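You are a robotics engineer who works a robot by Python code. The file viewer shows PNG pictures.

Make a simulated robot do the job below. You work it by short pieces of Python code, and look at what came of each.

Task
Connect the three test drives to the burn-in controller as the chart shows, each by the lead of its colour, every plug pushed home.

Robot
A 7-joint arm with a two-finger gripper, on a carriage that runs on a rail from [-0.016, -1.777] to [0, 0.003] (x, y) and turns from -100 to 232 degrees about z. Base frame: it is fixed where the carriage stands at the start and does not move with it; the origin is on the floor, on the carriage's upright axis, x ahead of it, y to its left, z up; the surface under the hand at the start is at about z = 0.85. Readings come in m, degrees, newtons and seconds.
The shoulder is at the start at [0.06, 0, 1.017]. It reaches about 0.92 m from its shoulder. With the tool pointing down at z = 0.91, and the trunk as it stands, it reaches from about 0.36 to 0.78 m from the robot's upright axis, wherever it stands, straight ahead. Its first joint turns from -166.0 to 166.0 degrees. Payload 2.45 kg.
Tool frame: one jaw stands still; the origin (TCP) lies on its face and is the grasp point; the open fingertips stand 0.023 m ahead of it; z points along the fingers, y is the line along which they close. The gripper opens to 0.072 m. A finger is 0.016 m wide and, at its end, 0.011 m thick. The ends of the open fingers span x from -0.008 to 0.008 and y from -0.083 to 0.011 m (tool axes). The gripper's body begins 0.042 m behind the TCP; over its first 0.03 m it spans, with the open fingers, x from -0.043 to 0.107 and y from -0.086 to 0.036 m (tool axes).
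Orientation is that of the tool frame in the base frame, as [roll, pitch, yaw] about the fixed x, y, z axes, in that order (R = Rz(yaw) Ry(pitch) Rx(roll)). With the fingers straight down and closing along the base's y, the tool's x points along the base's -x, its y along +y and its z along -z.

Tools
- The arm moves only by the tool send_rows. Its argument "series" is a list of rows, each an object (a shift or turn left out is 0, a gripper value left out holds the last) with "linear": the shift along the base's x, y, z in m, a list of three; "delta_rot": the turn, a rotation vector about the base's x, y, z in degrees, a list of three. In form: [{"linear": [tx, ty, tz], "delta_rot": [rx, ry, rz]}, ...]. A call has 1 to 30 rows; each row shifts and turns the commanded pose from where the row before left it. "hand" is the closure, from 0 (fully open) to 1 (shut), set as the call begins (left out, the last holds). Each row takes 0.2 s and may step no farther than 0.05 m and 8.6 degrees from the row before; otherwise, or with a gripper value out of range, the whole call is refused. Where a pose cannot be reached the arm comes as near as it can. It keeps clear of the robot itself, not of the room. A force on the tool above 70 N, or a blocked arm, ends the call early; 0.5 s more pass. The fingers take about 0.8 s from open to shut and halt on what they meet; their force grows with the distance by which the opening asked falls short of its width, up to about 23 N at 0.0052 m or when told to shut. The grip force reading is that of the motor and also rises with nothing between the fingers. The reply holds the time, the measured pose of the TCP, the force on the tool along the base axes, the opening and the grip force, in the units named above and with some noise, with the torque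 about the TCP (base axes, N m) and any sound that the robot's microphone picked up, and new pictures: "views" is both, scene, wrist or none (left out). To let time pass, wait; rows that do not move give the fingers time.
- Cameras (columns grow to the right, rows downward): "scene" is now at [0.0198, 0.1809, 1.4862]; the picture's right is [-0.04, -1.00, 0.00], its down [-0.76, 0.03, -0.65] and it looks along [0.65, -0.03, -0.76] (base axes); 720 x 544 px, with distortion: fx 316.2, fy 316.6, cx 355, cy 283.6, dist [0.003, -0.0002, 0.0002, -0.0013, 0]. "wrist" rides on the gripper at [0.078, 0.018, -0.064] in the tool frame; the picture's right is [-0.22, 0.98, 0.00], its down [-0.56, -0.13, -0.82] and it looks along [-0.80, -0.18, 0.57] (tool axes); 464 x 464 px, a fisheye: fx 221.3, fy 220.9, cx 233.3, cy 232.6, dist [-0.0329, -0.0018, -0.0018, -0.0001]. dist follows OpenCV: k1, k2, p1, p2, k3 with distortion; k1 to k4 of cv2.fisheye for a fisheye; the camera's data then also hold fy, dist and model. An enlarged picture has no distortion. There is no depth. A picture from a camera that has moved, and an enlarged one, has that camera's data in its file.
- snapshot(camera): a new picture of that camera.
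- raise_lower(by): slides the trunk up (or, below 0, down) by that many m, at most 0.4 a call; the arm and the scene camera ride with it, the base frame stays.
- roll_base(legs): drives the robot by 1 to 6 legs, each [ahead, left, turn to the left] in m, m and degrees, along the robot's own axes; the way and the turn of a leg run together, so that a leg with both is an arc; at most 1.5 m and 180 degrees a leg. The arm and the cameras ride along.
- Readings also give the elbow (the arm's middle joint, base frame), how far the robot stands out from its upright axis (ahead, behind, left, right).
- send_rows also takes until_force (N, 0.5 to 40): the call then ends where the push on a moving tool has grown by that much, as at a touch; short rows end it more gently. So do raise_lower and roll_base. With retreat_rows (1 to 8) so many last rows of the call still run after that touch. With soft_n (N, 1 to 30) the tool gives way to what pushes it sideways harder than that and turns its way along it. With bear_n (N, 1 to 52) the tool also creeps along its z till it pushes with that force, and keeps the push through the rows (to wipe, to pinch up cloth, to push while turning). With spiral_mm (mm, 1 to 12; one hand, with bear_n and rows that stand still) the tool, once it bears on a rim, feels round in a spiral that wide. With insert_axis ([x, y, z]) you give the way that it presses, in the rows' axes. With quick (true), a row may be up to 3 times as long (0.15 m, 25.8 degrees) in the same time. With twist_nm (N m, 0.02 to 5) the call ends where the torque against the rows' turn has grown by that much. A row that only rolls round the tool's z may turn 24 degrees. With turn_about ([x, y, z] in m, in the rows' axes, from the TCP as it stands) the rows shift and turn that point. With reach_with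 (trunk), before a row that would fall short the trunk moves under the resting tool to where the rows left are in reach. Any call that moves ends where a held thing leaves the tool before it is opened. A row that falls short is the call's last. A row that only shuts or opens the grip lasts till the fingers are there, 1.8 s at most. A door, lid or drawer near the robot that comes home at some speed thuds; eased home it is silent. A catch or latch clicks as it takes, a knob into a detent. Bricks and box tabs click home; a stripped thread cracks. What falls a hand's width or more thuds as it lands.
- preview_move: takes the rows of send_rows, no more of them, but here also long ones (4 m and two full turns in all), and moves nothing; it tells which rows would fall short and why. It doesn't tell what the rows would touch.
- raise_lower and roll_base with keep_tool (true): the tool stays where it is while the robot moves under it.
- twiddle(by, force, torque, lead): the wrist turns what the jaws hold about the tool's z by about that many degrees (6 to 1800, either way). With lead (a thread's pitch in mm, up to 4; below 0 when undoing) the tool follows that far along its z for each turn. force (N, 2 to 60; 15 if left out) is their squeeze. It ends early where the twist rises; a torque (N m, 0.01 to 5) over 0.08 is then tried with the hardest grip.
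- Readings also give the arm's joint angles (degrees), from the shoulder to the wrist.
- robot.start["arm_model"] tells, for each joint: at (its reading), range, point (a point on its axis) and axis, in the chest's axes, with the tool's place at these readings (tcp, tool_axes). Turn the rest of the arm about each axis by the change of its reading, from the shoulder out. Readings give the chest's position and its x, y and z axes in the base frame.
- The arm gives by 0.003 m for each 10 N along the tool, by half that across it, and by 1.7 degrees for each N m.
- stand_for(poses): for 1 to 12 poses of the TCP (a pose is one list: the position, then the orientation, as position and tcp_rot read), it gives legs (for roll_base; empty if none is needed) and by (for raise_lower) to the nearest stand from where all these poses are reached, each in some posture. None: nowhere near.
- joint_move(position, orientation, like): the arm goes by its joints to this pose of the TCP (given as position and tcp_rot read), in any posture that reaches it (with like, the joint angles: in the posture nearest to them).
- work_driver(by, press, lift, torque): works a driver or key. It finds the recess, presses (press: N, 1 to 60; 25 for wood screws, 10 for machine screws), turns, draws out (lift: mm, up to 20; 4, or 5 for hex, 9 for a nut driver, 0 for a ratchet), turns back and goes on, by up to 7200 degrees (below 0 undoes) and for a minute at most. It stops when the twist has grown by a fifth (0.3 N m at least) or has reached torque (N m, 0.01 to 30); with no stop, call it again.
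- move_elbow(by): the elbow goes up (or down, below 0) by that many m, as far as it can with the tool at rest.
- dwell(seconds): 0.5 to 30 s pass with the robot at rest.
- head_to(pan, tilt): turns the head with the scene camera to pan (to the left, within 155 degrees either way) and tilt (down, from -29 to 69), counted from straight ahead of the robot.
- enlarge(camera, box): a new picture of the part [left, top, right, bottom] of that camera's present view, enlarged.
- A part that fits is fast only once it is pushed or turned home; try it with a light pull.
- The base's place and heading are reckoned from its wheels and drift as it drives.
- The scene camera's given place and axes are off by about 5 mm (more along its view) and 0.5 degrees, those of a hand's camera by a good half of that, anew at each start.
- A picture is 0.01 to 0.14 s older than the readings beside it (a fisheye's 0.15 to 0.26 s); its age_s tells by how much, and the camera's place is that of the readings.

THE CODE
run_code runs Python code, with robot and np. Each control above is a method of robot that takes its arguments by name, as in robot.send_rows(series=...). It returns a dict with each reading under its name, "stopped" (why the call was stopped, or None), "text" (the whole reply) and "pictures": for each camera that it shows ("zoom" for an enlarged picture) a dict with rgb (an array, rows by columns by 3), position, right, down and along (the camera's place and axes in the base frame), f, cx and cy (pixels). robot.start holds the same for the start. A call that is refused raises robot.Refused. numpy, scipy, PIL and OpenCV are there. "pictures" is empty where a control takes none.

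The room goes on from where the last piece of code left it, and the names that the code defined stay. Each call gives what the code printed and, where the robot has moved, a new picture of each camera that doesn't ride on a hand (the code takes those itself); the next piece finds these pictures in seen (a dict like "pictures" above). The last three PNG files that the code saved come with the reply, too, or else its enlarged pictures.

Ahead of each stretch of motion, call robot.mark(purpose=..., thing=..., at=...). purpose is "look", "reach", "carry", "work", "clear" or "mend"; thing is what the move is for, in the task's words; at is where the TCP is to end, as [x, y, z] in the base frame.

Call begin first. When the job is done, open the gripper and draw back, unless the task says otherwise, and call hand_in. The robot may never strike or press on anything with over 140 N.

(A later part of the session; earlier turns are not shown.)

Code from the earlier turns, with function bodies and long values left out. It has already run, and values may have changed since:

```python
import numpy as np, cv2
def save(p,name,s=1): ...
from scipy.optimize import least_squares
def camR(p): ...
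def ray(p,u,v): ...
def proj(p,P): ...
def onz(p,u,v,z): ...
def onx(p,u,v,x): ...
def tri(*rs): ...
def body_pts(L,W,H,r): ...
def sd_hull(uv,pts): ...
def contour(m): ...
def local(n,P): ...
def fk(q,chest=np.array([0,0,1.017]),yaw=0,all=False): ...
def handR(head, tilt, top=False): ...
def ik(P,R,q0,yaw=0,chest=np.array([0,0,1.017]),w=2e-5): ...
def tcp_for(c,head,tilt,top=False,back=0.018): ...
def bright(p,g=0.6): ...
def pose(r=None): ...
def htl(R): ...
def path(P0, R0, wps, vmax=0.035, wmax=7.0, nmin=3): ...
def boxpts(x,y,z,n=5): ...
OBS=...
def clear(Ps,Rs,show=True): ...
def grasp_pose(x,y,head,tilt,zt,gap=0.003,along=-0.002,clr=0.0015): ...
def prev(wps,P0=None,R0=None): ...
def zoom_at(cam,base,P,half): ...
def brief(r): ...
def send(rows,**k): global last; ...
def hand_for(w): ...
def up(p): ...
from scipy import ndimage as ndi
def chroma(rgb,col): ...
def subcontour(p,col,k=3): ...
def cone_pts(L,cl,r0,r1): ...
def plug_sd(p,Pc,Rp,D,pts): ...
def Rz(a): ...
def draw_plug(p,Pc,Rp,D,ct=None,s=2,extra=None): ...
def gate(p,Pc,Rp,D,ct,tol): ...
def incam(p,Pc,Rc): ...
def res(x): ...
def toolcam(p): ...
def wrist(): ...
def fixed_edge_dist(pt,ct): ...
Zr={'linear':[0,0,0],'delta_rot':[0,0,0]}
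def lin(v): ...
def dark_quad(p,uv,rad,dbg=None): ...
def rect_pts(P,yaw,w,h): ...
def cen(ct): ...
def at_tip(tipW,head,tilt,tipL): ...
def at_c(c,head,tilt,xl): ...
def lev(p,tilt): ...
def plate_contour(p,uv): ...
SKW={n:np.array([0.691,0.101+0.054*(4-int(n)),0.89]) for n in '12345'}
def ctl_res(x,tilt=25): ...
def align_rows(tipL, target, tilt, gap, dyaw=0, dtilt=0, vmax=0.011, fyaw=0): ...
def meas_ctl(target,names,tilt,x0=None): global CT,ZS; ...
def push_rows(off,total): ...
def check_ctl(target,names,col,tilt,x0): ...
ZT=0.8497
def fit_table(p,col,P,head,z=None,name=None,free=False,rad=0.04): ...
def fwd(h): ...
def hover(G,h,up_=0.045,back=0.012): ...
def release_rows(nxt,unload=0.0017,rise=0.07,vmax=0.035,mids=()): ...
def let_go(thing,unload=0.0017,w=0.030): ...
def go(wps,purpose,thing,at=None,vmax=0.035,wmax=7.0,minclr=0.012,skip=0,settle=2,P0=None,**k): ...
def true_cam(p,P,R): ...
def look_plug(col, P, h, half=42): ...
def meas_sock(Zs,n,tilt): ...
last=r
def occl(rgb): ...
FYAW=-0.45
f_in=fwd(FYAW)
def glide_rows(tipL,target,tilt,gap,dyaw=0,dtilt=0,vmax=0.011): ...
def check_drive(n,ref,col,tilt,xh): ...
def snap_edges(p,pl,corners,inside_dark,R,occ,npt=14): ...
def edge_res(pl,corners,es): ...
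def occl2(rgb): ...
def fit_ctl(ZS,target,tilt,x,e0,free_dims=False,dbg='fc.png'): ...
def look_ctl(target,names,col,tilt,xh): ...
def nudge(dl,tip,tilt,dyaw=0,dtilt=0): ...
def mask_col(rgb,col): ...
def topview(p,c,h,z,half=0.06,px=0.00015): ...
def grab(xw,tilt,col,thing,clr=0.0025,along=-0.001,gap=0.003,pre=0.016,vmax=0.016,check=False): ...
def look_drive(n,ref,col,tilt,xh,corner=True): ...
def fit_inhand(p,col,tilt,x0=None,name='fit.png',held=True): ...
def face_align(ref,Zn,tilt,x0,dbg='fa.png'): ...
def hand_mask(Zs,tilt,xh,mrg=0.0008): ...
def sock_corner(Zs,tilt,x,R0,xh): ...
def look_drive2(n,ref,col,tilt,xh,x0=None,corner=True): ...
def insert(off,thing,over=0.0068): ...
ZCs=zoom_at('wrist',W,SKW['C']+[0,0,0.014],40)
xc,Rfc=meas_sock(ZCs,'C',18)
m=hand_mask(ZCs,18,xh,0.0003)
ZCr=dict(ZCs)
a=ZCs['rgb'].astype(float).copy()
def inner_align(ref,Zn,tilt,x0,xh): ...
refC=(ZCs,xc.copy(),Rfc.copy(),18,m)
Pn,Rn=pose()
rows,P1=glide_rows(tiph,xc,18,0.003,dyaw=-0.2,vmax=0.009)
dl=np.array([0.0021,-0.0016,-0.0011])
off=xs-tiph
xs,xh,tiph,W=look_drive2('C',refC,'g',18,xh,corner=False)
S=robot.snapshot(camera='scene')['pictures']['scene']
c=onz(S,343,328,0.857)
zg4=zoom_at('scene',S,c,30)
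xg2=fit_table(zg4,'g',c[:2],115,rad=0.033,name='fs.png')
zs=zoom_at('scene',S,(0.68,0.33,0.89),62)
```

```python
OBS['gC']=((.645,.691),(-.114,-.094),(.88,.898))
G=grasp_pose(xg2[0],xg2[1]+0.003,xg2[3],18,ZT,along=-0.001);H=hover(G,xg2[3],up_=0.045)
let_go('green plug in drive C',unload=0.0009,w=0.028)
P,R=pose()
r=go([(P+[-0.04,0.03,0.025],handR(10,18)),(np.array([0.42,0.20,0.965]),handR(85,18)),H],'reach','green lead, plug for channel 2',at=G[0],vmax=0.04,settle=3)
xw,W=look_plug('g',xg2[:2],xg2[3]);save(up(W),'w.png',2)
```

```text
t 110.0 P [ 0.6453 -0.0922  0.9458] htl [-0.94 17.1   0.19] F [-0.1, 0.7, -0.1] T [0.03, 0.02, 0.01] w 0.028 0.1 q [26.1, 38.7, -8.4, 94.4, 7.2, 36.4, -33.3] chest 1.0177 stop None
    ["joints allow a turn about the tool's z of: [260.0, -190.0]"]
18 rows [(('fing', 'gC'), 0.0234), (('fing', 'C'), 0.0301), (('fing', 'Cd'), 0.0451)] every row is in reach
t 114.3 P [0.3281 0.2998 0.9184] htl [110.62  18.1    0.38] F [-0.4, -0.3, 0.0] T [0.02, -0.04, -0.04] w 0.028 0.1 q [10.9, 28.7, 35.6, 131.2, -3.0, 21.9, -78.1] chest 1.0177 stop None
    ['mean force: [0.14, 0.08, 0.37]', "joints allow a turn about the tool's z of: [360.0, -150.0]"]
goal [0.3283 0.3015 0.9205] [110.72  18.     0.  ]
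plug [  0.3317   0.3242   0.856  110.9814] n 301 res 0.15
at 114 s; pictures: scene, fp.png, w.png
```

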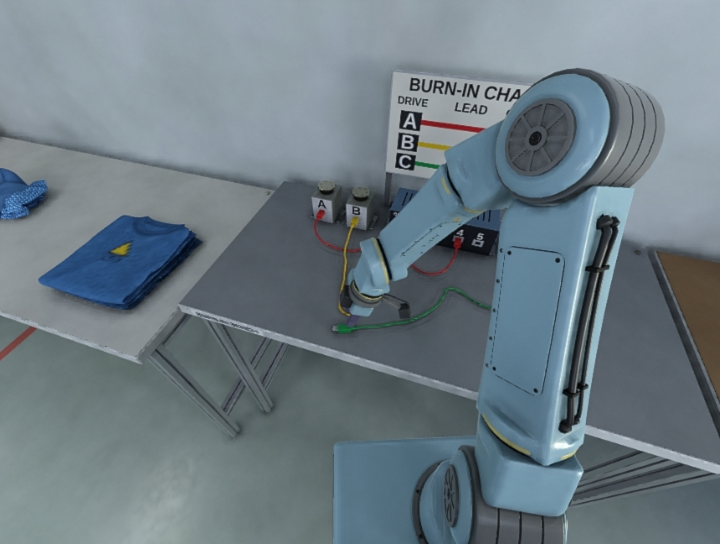

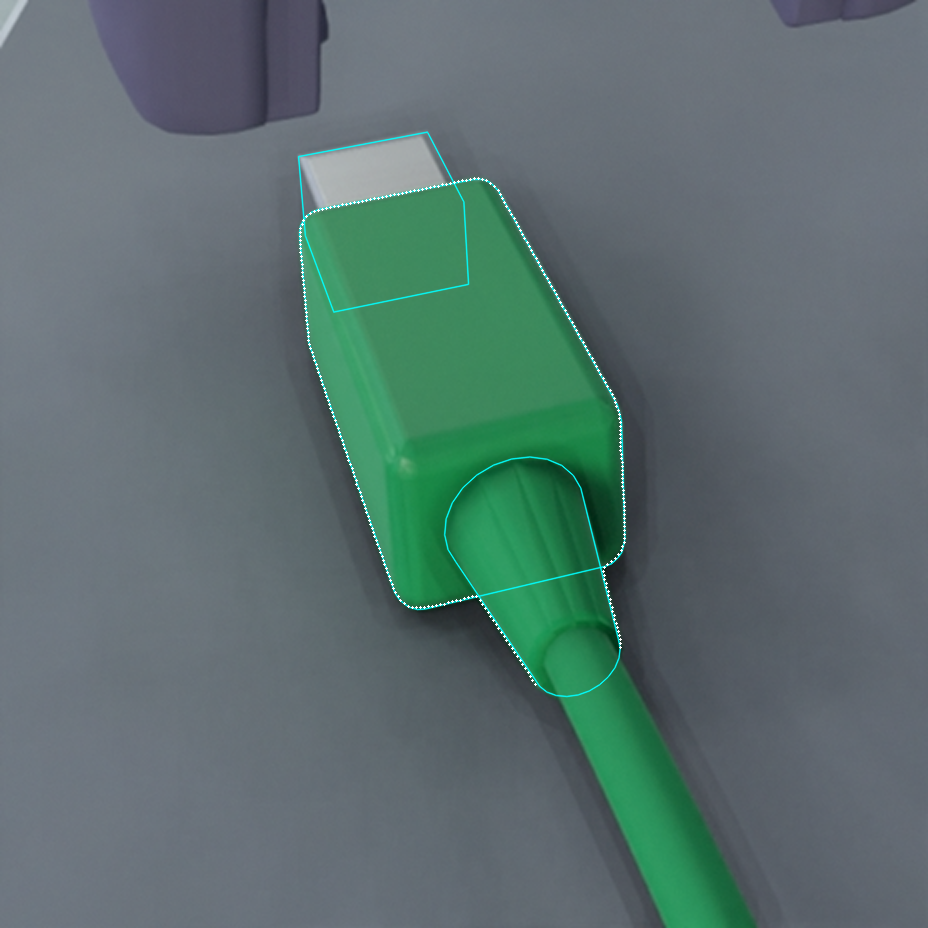

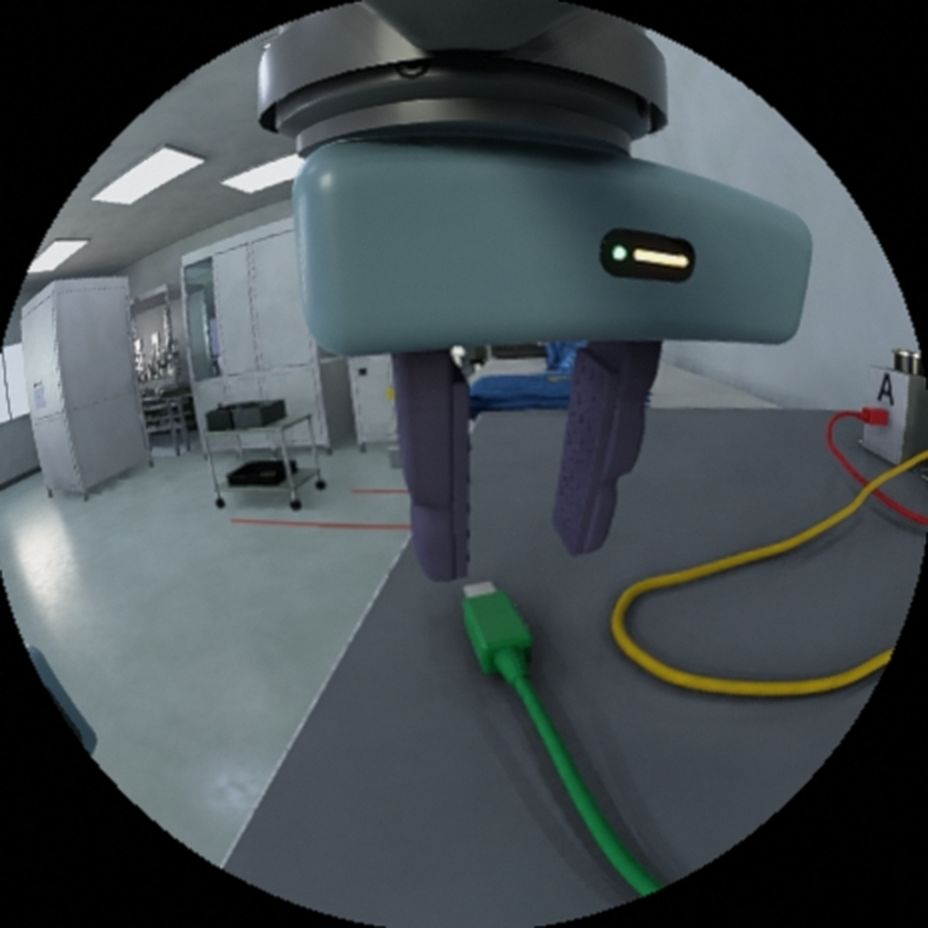

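```python
xh,tiph=grab(xw,18,'g','green lead, plug for channel 2')
assert 0.015<last['gripper_width']<0.0175 and abs(xh[3:]).max()<2
for n in '12345': SKW[n]=np.array([0.6942-0.0004*(int(n)-1),0.2639-0.054*(int(n)-1),0.889])
goal=at_tip(SKW['2']+[-0.007,0,0],FYAW,18,tiph)
wps=[at_c((0.338,0.318,0.895),106,18,xh),at_c((0.45,0.25,0.95),52,18,xh),at_c((0.575,0.214,0.925),8,18,xh),at_c((0.635,0.21,0.894),0,18,xh),goal]
r=go(wps,'carry','green lead, plug for channel 2',vmax=0.03,wmax=6.5,skip=3,settle=4)
xs,xh,tiph,W=look_ctl('2','235','g',18,xh)
```

```text
5 rows [(('fing', 'table'), 0.0015), (('cam', 'table'), 0.0477), (('body', 'table'), 0.0593)] every row is in reach
t 115.6 P [0.324  0.3143 0.8765] htl [110.67  18.1   -0.1 ] F [-0.3, -1.0, -0.3] T [-0.03, -0.01, 0.01] w 0.028 0.0 q [4.6, 34.5, 30.7, 131.6, -3.2, 13.3, -73.6] chest 1.0177 stop None
    ["joints allow a turn about the tool's z of: [340.0, -160.0]"]
goal [0.3238 0.3125 0.8759] [110.98  18.     0.  ]
t 116.5 P [0.3269 0.3147 0.8761] htl [111.04  18.    -0.19] F [-0.5, -0.3, -0.1] T [0.0, -0.01, 0.01] w 0.0158 23.1 q [4.7, 34.7, 30.7, 131.0, -3.6, 13.9, -74.1] chest 1.0177 stop None
    ['mean force: [-0.21, -0.14, -0.46]', "joints allow a turn about the tool's z of: [340.0, -160.0]"]
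plug centre [  7.5018  -8.9067 -20.8681] rpy [-0.26 -0.18 -0.46] tip [ 34.4308  -9.1236 -20.7831] n 204 res 0.26
22 rows [(('fing', 'y1'), 0.0227), (('fing', 'ctl'), 0.0227), (('body', 'ctl'), 0.0323)] every row is in reach
t 121.8 P [0.6523 0.2198 0.91  ] htl [-0.34 18.    0.19] F [0.7, 0.1, -0.2] T [-0.01, 0.0, 0.04] w 0.0158 22.5 q [-12.8, 46.4, -20.0, 88.6, 6.9, 35.3, -0.5] chest 1.0177 stop None
    ['mean force: [0.33, -0.06, -0.16]', "joints allow a turn about the tool's z of: [230.0, -220.0]"]
goal [0.6524 0.2193 0.9098] [-0.45 18.    0.  ]
plug centre [  7.2118  -8.8852 -20.7727] rpy [0.12 0.03 0.05] tip [ 34.1418  -8.8599 -20.7865] n 203 res 0.21
{('2', 0): 15, ('2', 1): 16, ('3', 0): 56, ('3', 1): 40, ('5', 0): 56, ('5', 1): 48} socket [ 41.7112 -10.285  -22.0894] rpy [-0.168   0.4274  0.0818] [] res 0.24
exp rpy [-0.1902 -0.0003 -0.1118] world [0.694  0.2093 0.8879] tip->socket [ 7.5695 -1.4251 -1.3029]
at 122 s; pictures: scene, fit.png, fc.png
```

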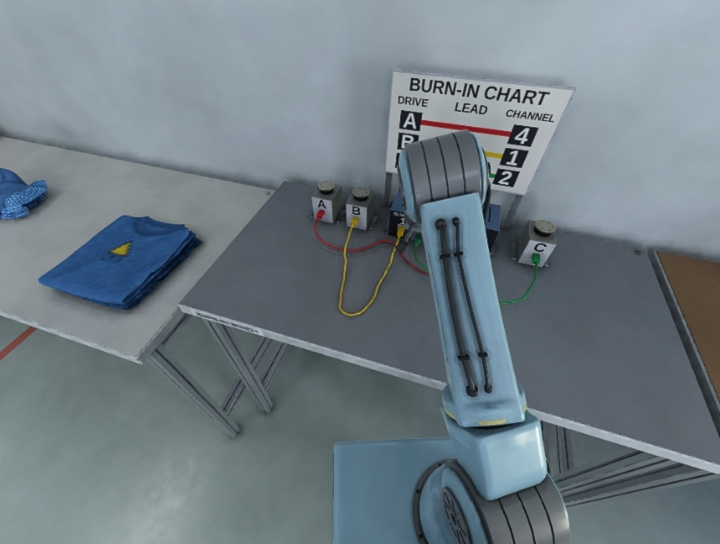

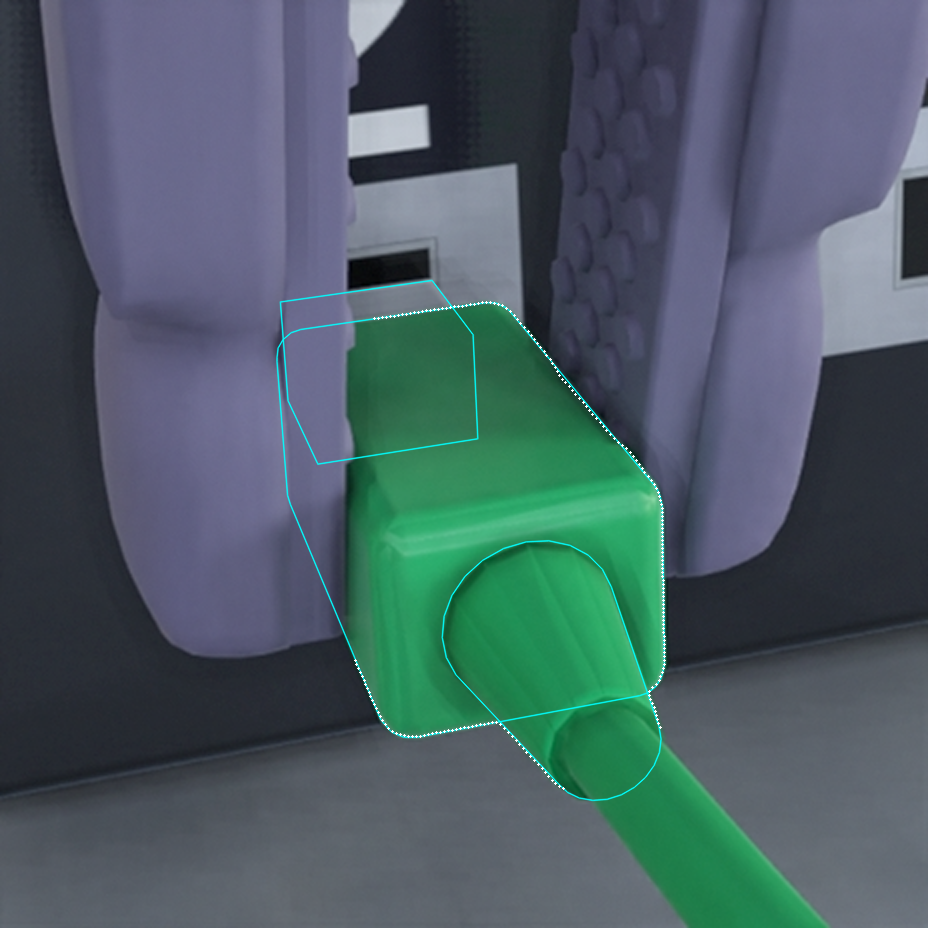

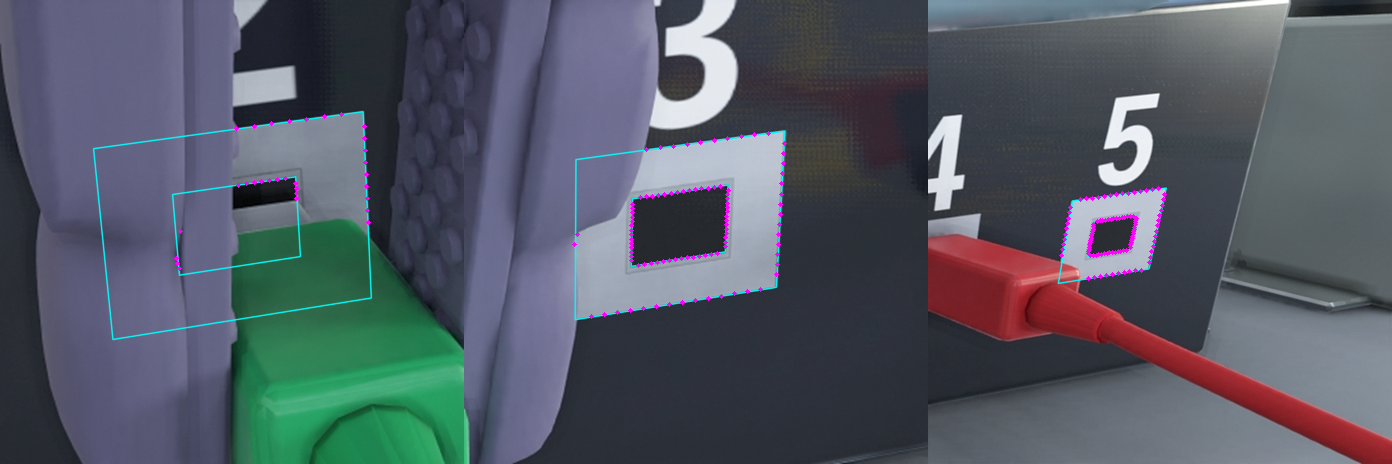

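```python
dl=np.array([0.0053,-0.0014,-0.0013])
r=send(nudge(dl*0.6,tiph,18)+nudge(dl*0.4,tiph,18)+[Zr,Zr,Zr])
SKW['2']=np.array([0.694,0.2096,0.8885])
xs,xh,tiph,W=look_ctl('2','235','g',18,xh)
off=xs[:3]-tiph
if abs(off[1])<0.00065 and abs(off[2])<0.00065 and 0.0005<off[0]<0.004:
    r=insert([off[0],0.8*off[1],0.8*off[2]],'green plug into channel 2',over=0.0063)
    xs,xh,tiph,W=look_ctl('2','235','g',18,xh)
```

```text
t 122.9 P [0.6577 0.219  0.9094] htl [-0.34 18.    0.19] F [0.1, 0.3, 0.3] T [0.04, 0.0, 0.0] w 0.0158 22.9 q [-12.3, 47.0, -19.9, 87.5, 6.7, 35.9, -0.8] chest 1.0177 stop None
    ['mean force: [-0.13, 0.49, -0.55]', "joints allow a turn about the tool's z of: [220.0, -220.0]"]
plug centre [  7.191   -8.8798 -20.7717] rpy [0.05 0.   0.09] tip [ 34.1209  -8.8392 -20.7735] n 203 res 0.19
{('2', 0): 14, ('2', 1): 15, ('3', 0): 56, ('3', 1): 48, ('5', 0): 56, ('5', 1): 47} socket [ 36.4348  -9.0145 -20.9204] rpy [-0.1834  0.4416  0.103 ] [] res 0.22
exp rpy [-0.1902 -0.0003 -0.1118] world [0.6941 0.2098 0.8884] tip->socket [ 2.3139 -0.1753 -0.1469]
t 126.5 P [0.671  0.2187 0.9091] htl [-0.63 17.3  -0.1 ] F [-3.4, -1.0, 2.0] T [-0.06, 0.0, 0.01] w 0.0158 23.0 q [-11.3, 48.9, -19.9, 83.1, 5.6, 39.7, -1.5] chest 1.0177 stop stopped in row 16: the force on the tool changed by as much as was asked; the commanded pose now lies on the row's line, as far along as the tool got
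    ['mean force: [-21.3, -0.66, 0.63]', "joints allow a turn about the tool's z of: [220.0, -210.0]", 'heard: snap', "stopped in row 16: the force on the tool changed by as much as was asked; the commanded pose now lies on the row's line, as far along as the tool got"]
plug centre [  7.1862  -8.88   -20.7908] rpy [0.09 0.   0.15] tip [ 34.1161  -8.8118 -20.7916] n 204 res 0.2
{('2', 0): 0, ('2', 1): 8, ('3', 0): 56, ('3', 1): 56, ('5', 0): 56, ('5', 1): 44} socket [ 21.7596  -8.7967 -20.6938] rpy [ 0.0132 -0.726   0.5081] [] res 0.29
exp rpy [ 0.0933 -0.7003  0.1798] world [0.6924 0.2096 0.8882] tip->socket [-12.3565   0.0151   0.0978]
at 127 s; pictures: scene, fit.png, fc.png
```

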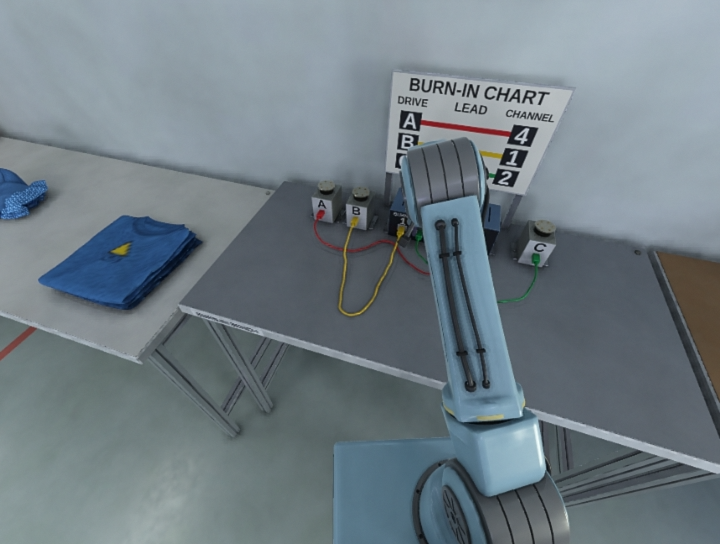

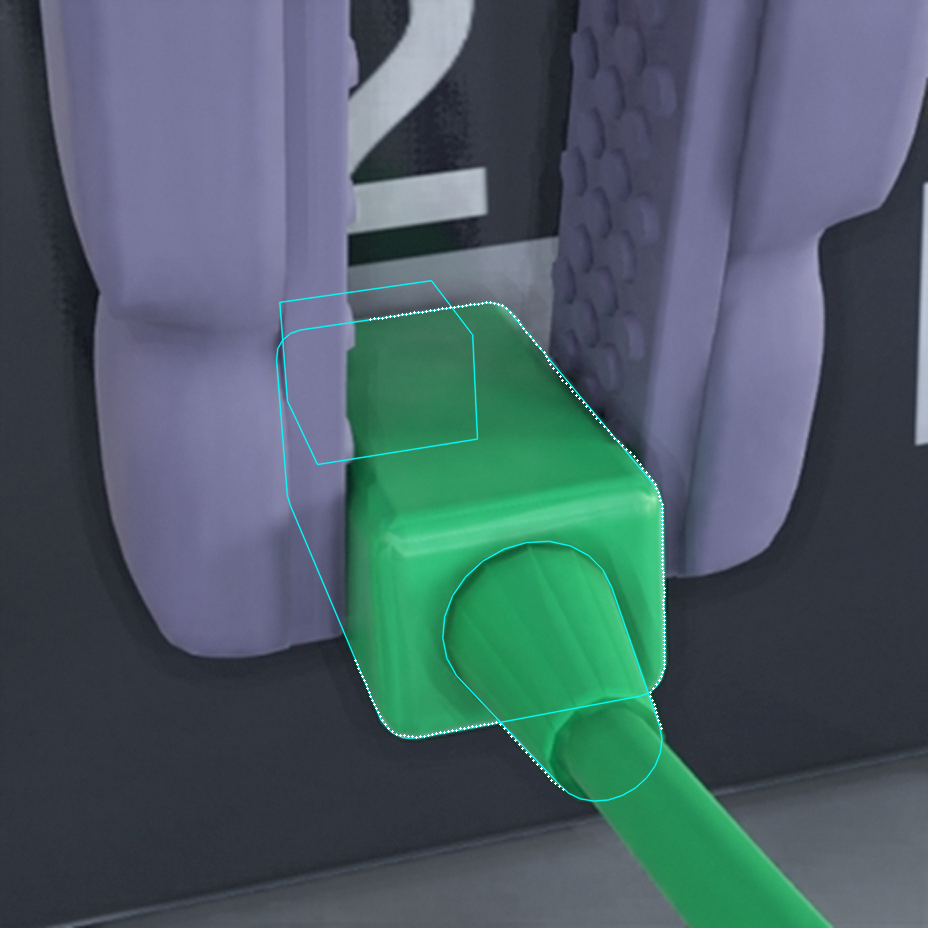

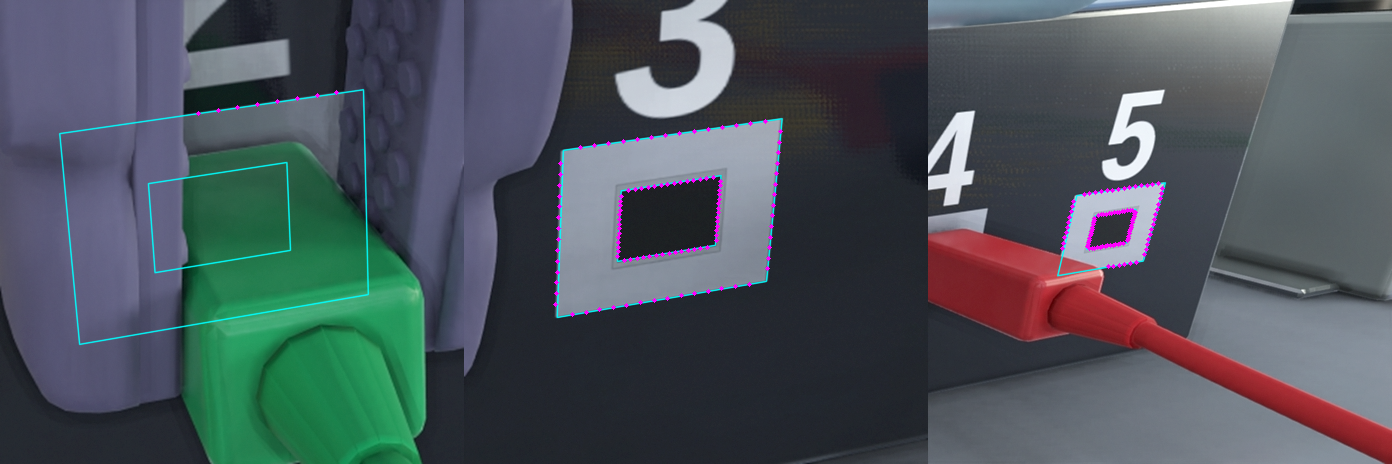

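```python
r=send([lin(-f_in*0.0015),lin(-f_in*0.0012),Zr,Zr,Zr])
xs,xh,tiph,W=look_ctl('2','235','g',18,xh)
ims=[up(bright(zoom_at('wrist',W,SKW[n]-[0.008,0,0],30),0.8)) for n in ('B','1','4')]
save(np.concatenate(ims,1),'side.png',1.3)
```

```text
t 127.6 P [0.6709 0.2187 0.909 ] htl [-0.5 17.6 -0. ] F [3.2, -1.5, 1.8] T [-0.06, -0.11, 0.05] w 0.0158 22.8 q [-11.4, 48.7, -19.9, 83.5, 5.7, 39.2, -1.3] chest 1.0177 stop None
    ['mean force: [2.38, -1.11, 2.0]', "joints allow a turn about the tool's z of: [220.0, -210.0]"]
plug centre [  7.1725  -8.8829 -20.7783] rpy [0.07 0.02 0.13] tip [ 34.1025  -8.8229 -20.787 ] n 204 res 0.19
{('2', 0): 0, ('2', 1): 8, ('3', 0): 56, ('3', 1): 56, ('5', 0): 56, ('5', 1): 44} socket [ 21.9675  -8.8051 -20.671 ] rpy [ 0.007  -0.3156  0.4297] [] res 0.28
exp rpy [-0.0003 -0.4     0.05  ] world [0.6926 0.2097 0.8882] tip->socket [-12.1349   0.0178   0.116 ]
at 128 s; pictures: scene, fit.png, fc.png, side.png
```

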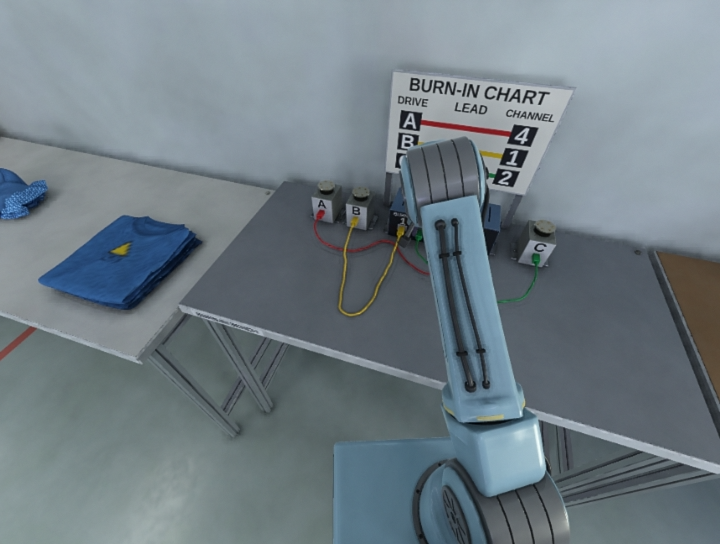

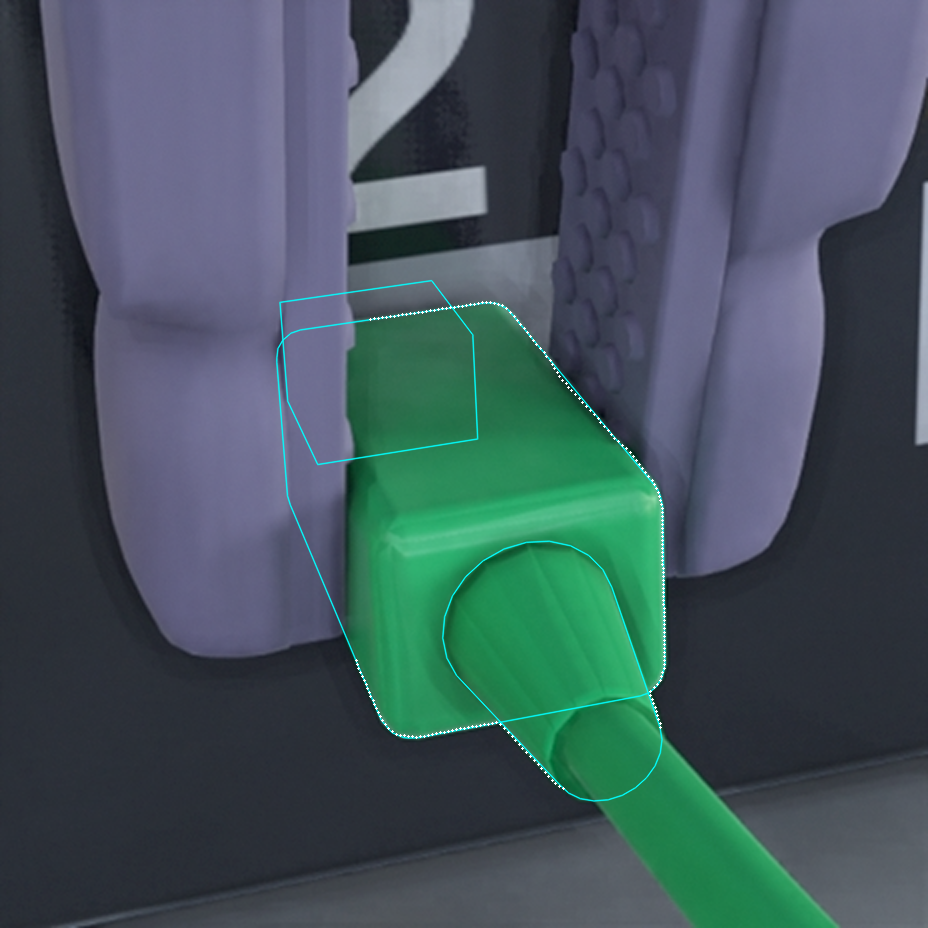

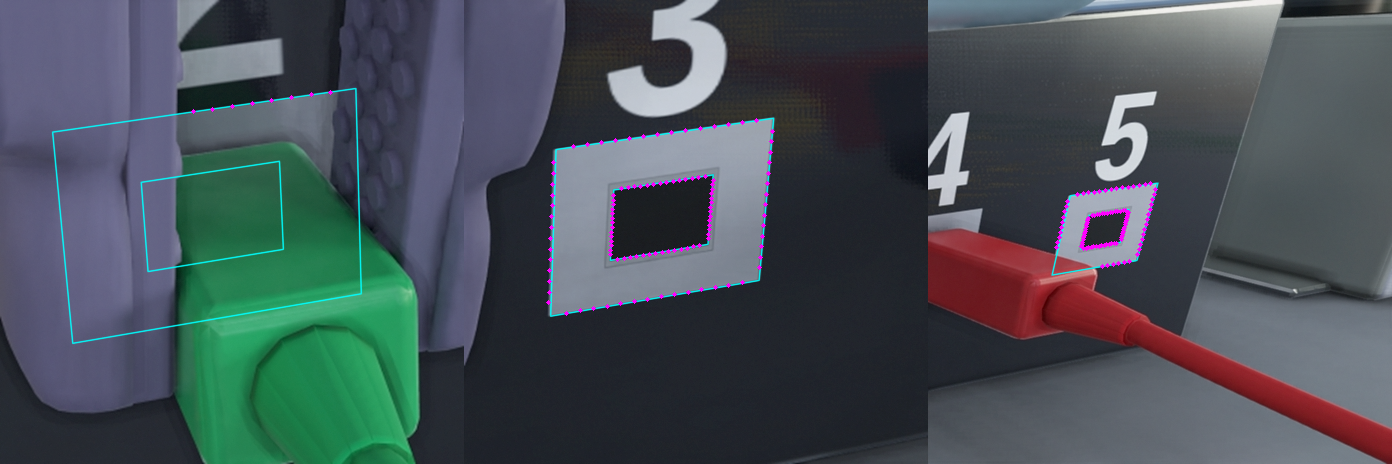

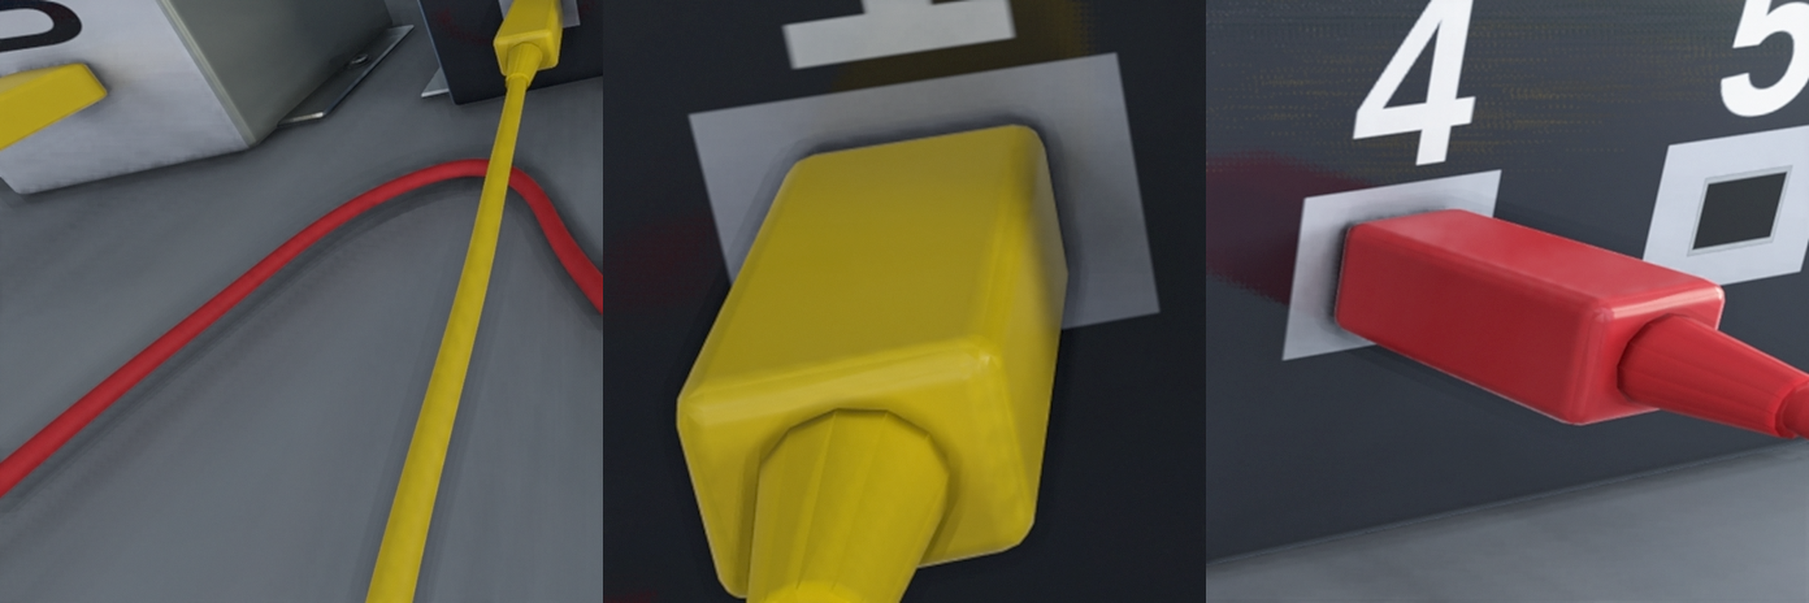

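```python
OBS['g2']=((.648,.693),(.20,.22),(.88,.898))
let_go('green plug in channel 2',unload=0.0009,w=0.028)
P,R=pose()
r=go([(P+[-0.04,-0.02,0.045],R),(np.array([0.50,-0.06,1.10]),handR(0,5))],'clear','burn-in controller',vmax=0.04,hand=0.0)
S=robot.snapshot(camera='scene')['pictures']['scene'];W=wrist()
save(zoom_at('scene',S,(0.60,0.22,0.88),135),'final.png',1.5)
ims=[cv2.resize(bright(zoom_at('scene',S,SKW[n]-[0.008,0,0],18),0.8),(480,364)) for n in ('A','B','C','4','1','2')]
save(np.concatenate([np.concatenate(ims[:3],1),np.concatenate(ims[3:],1)],0),'six.png')
ims=[up(bright(zoom_at('wrist',W,SKW[n]-[0.008,0,0],20),0.8)) for n in ('A','B','C','4','1','2')]
save(np.concatenate([np.concatenate(ims[:3],1),np.concatenate(ims[3:],1)],0),'sixw.png')
```

```text
t 129.5 P [0.6486 0.2208 0.9434] htl [-0.56 17.1  -0.19] F [0.2, -1.0, -0.1] T [-0.01, 0.03, -0.01] w 0.0278 0.0 q [-13.7, 43.8, -21.3, 87.1, 3.9, 41.4, -0.9] chest 1.0176 stop None
    ["joints allow a turn about the tool's z of: [230.0, -210.0]"]
12 rows [(('fing', 'g2'), 0.0211), (('fing', 'ctl'), 0.0269), (('fing', 'y1'), 0.0299)] every row is in reach
t 132.5 P [ 0.5014 -0.0585  1.1002] htl [-0.09  5.2   0.1 ] F [-0.1, -0.2, -0.6] T [0.0, -0.01, 0.0] w 0.0717 0.1 q [7.4, 14.9, -28.0, 105.1, -8.4, 66.9, -37.6] chest 1.0177 stop None
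    ['mean force: [0.01, -0.49, 0.04]', "joints allow a turn about the tool's z of: [320.0, -140.0]"]
goal [ 0.5  -0.06  1.1 ] [-0.  5.  0.]
at 133 s; pictures: scene, final.png, six.png, sixw.png
```

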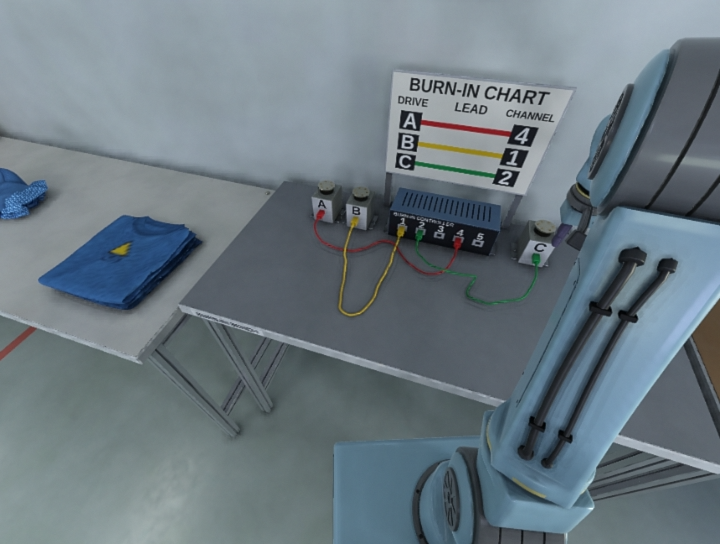

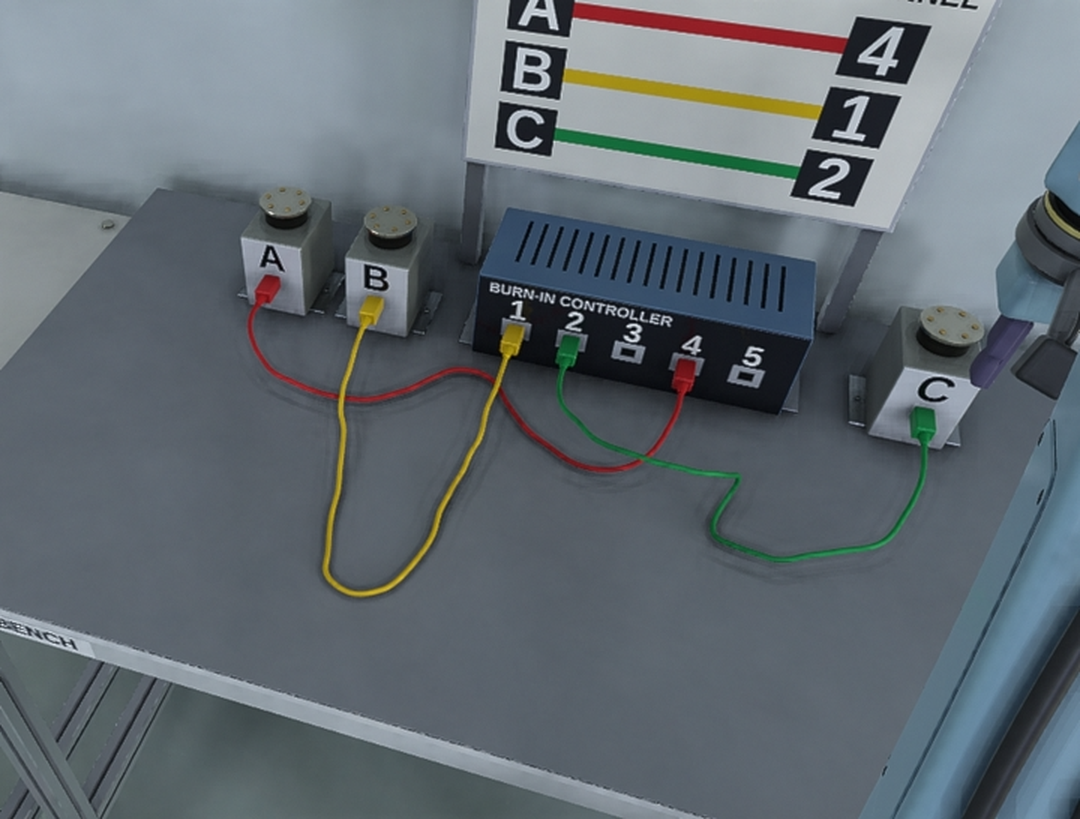

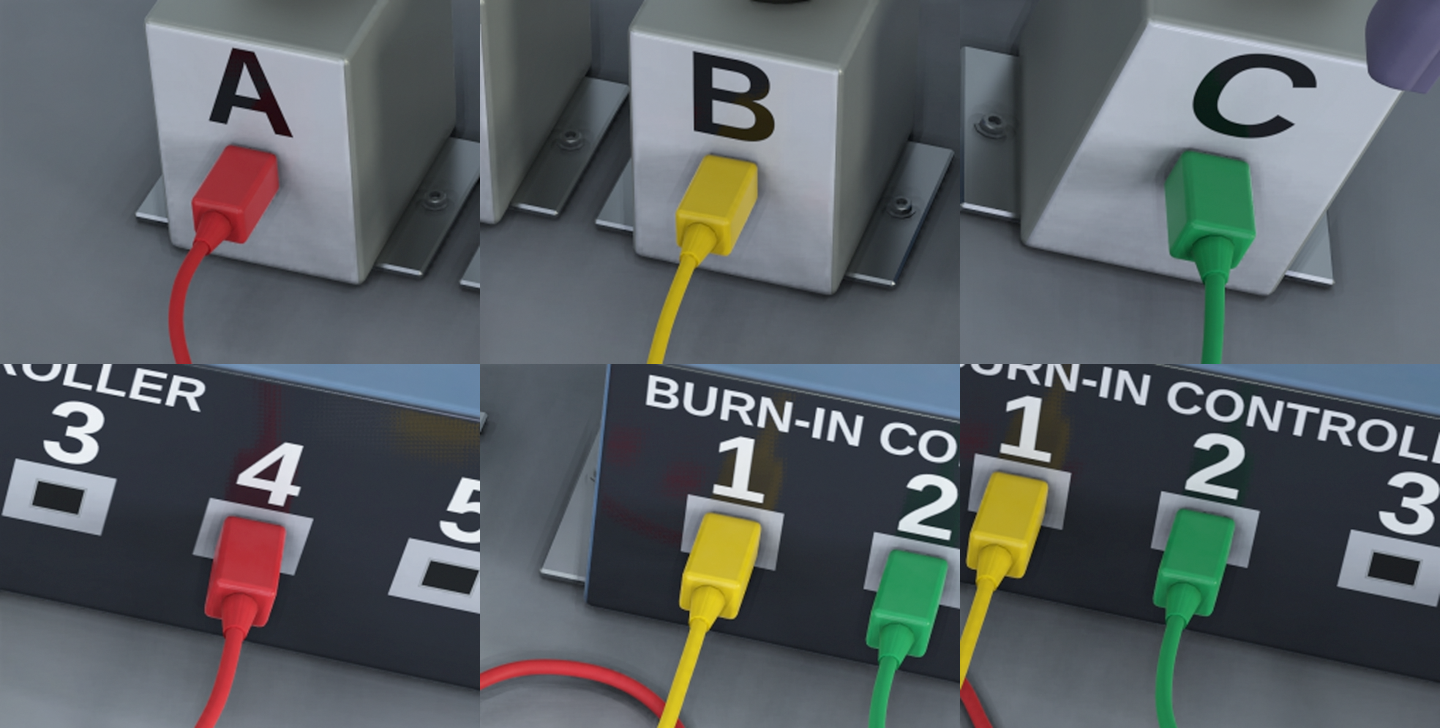

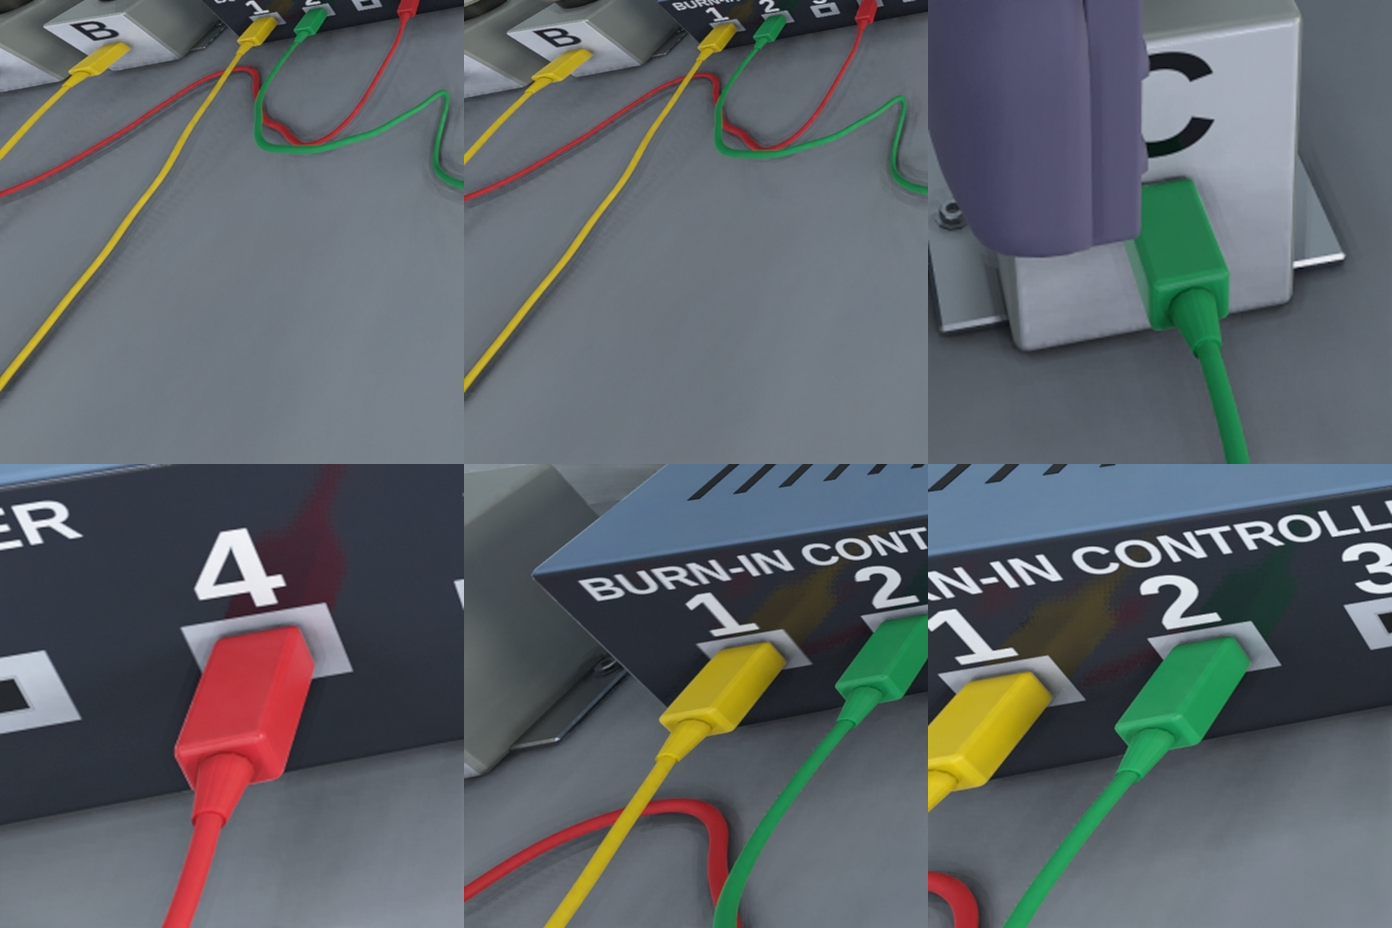

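Request:
hand_in()

```text
Handed in.
```

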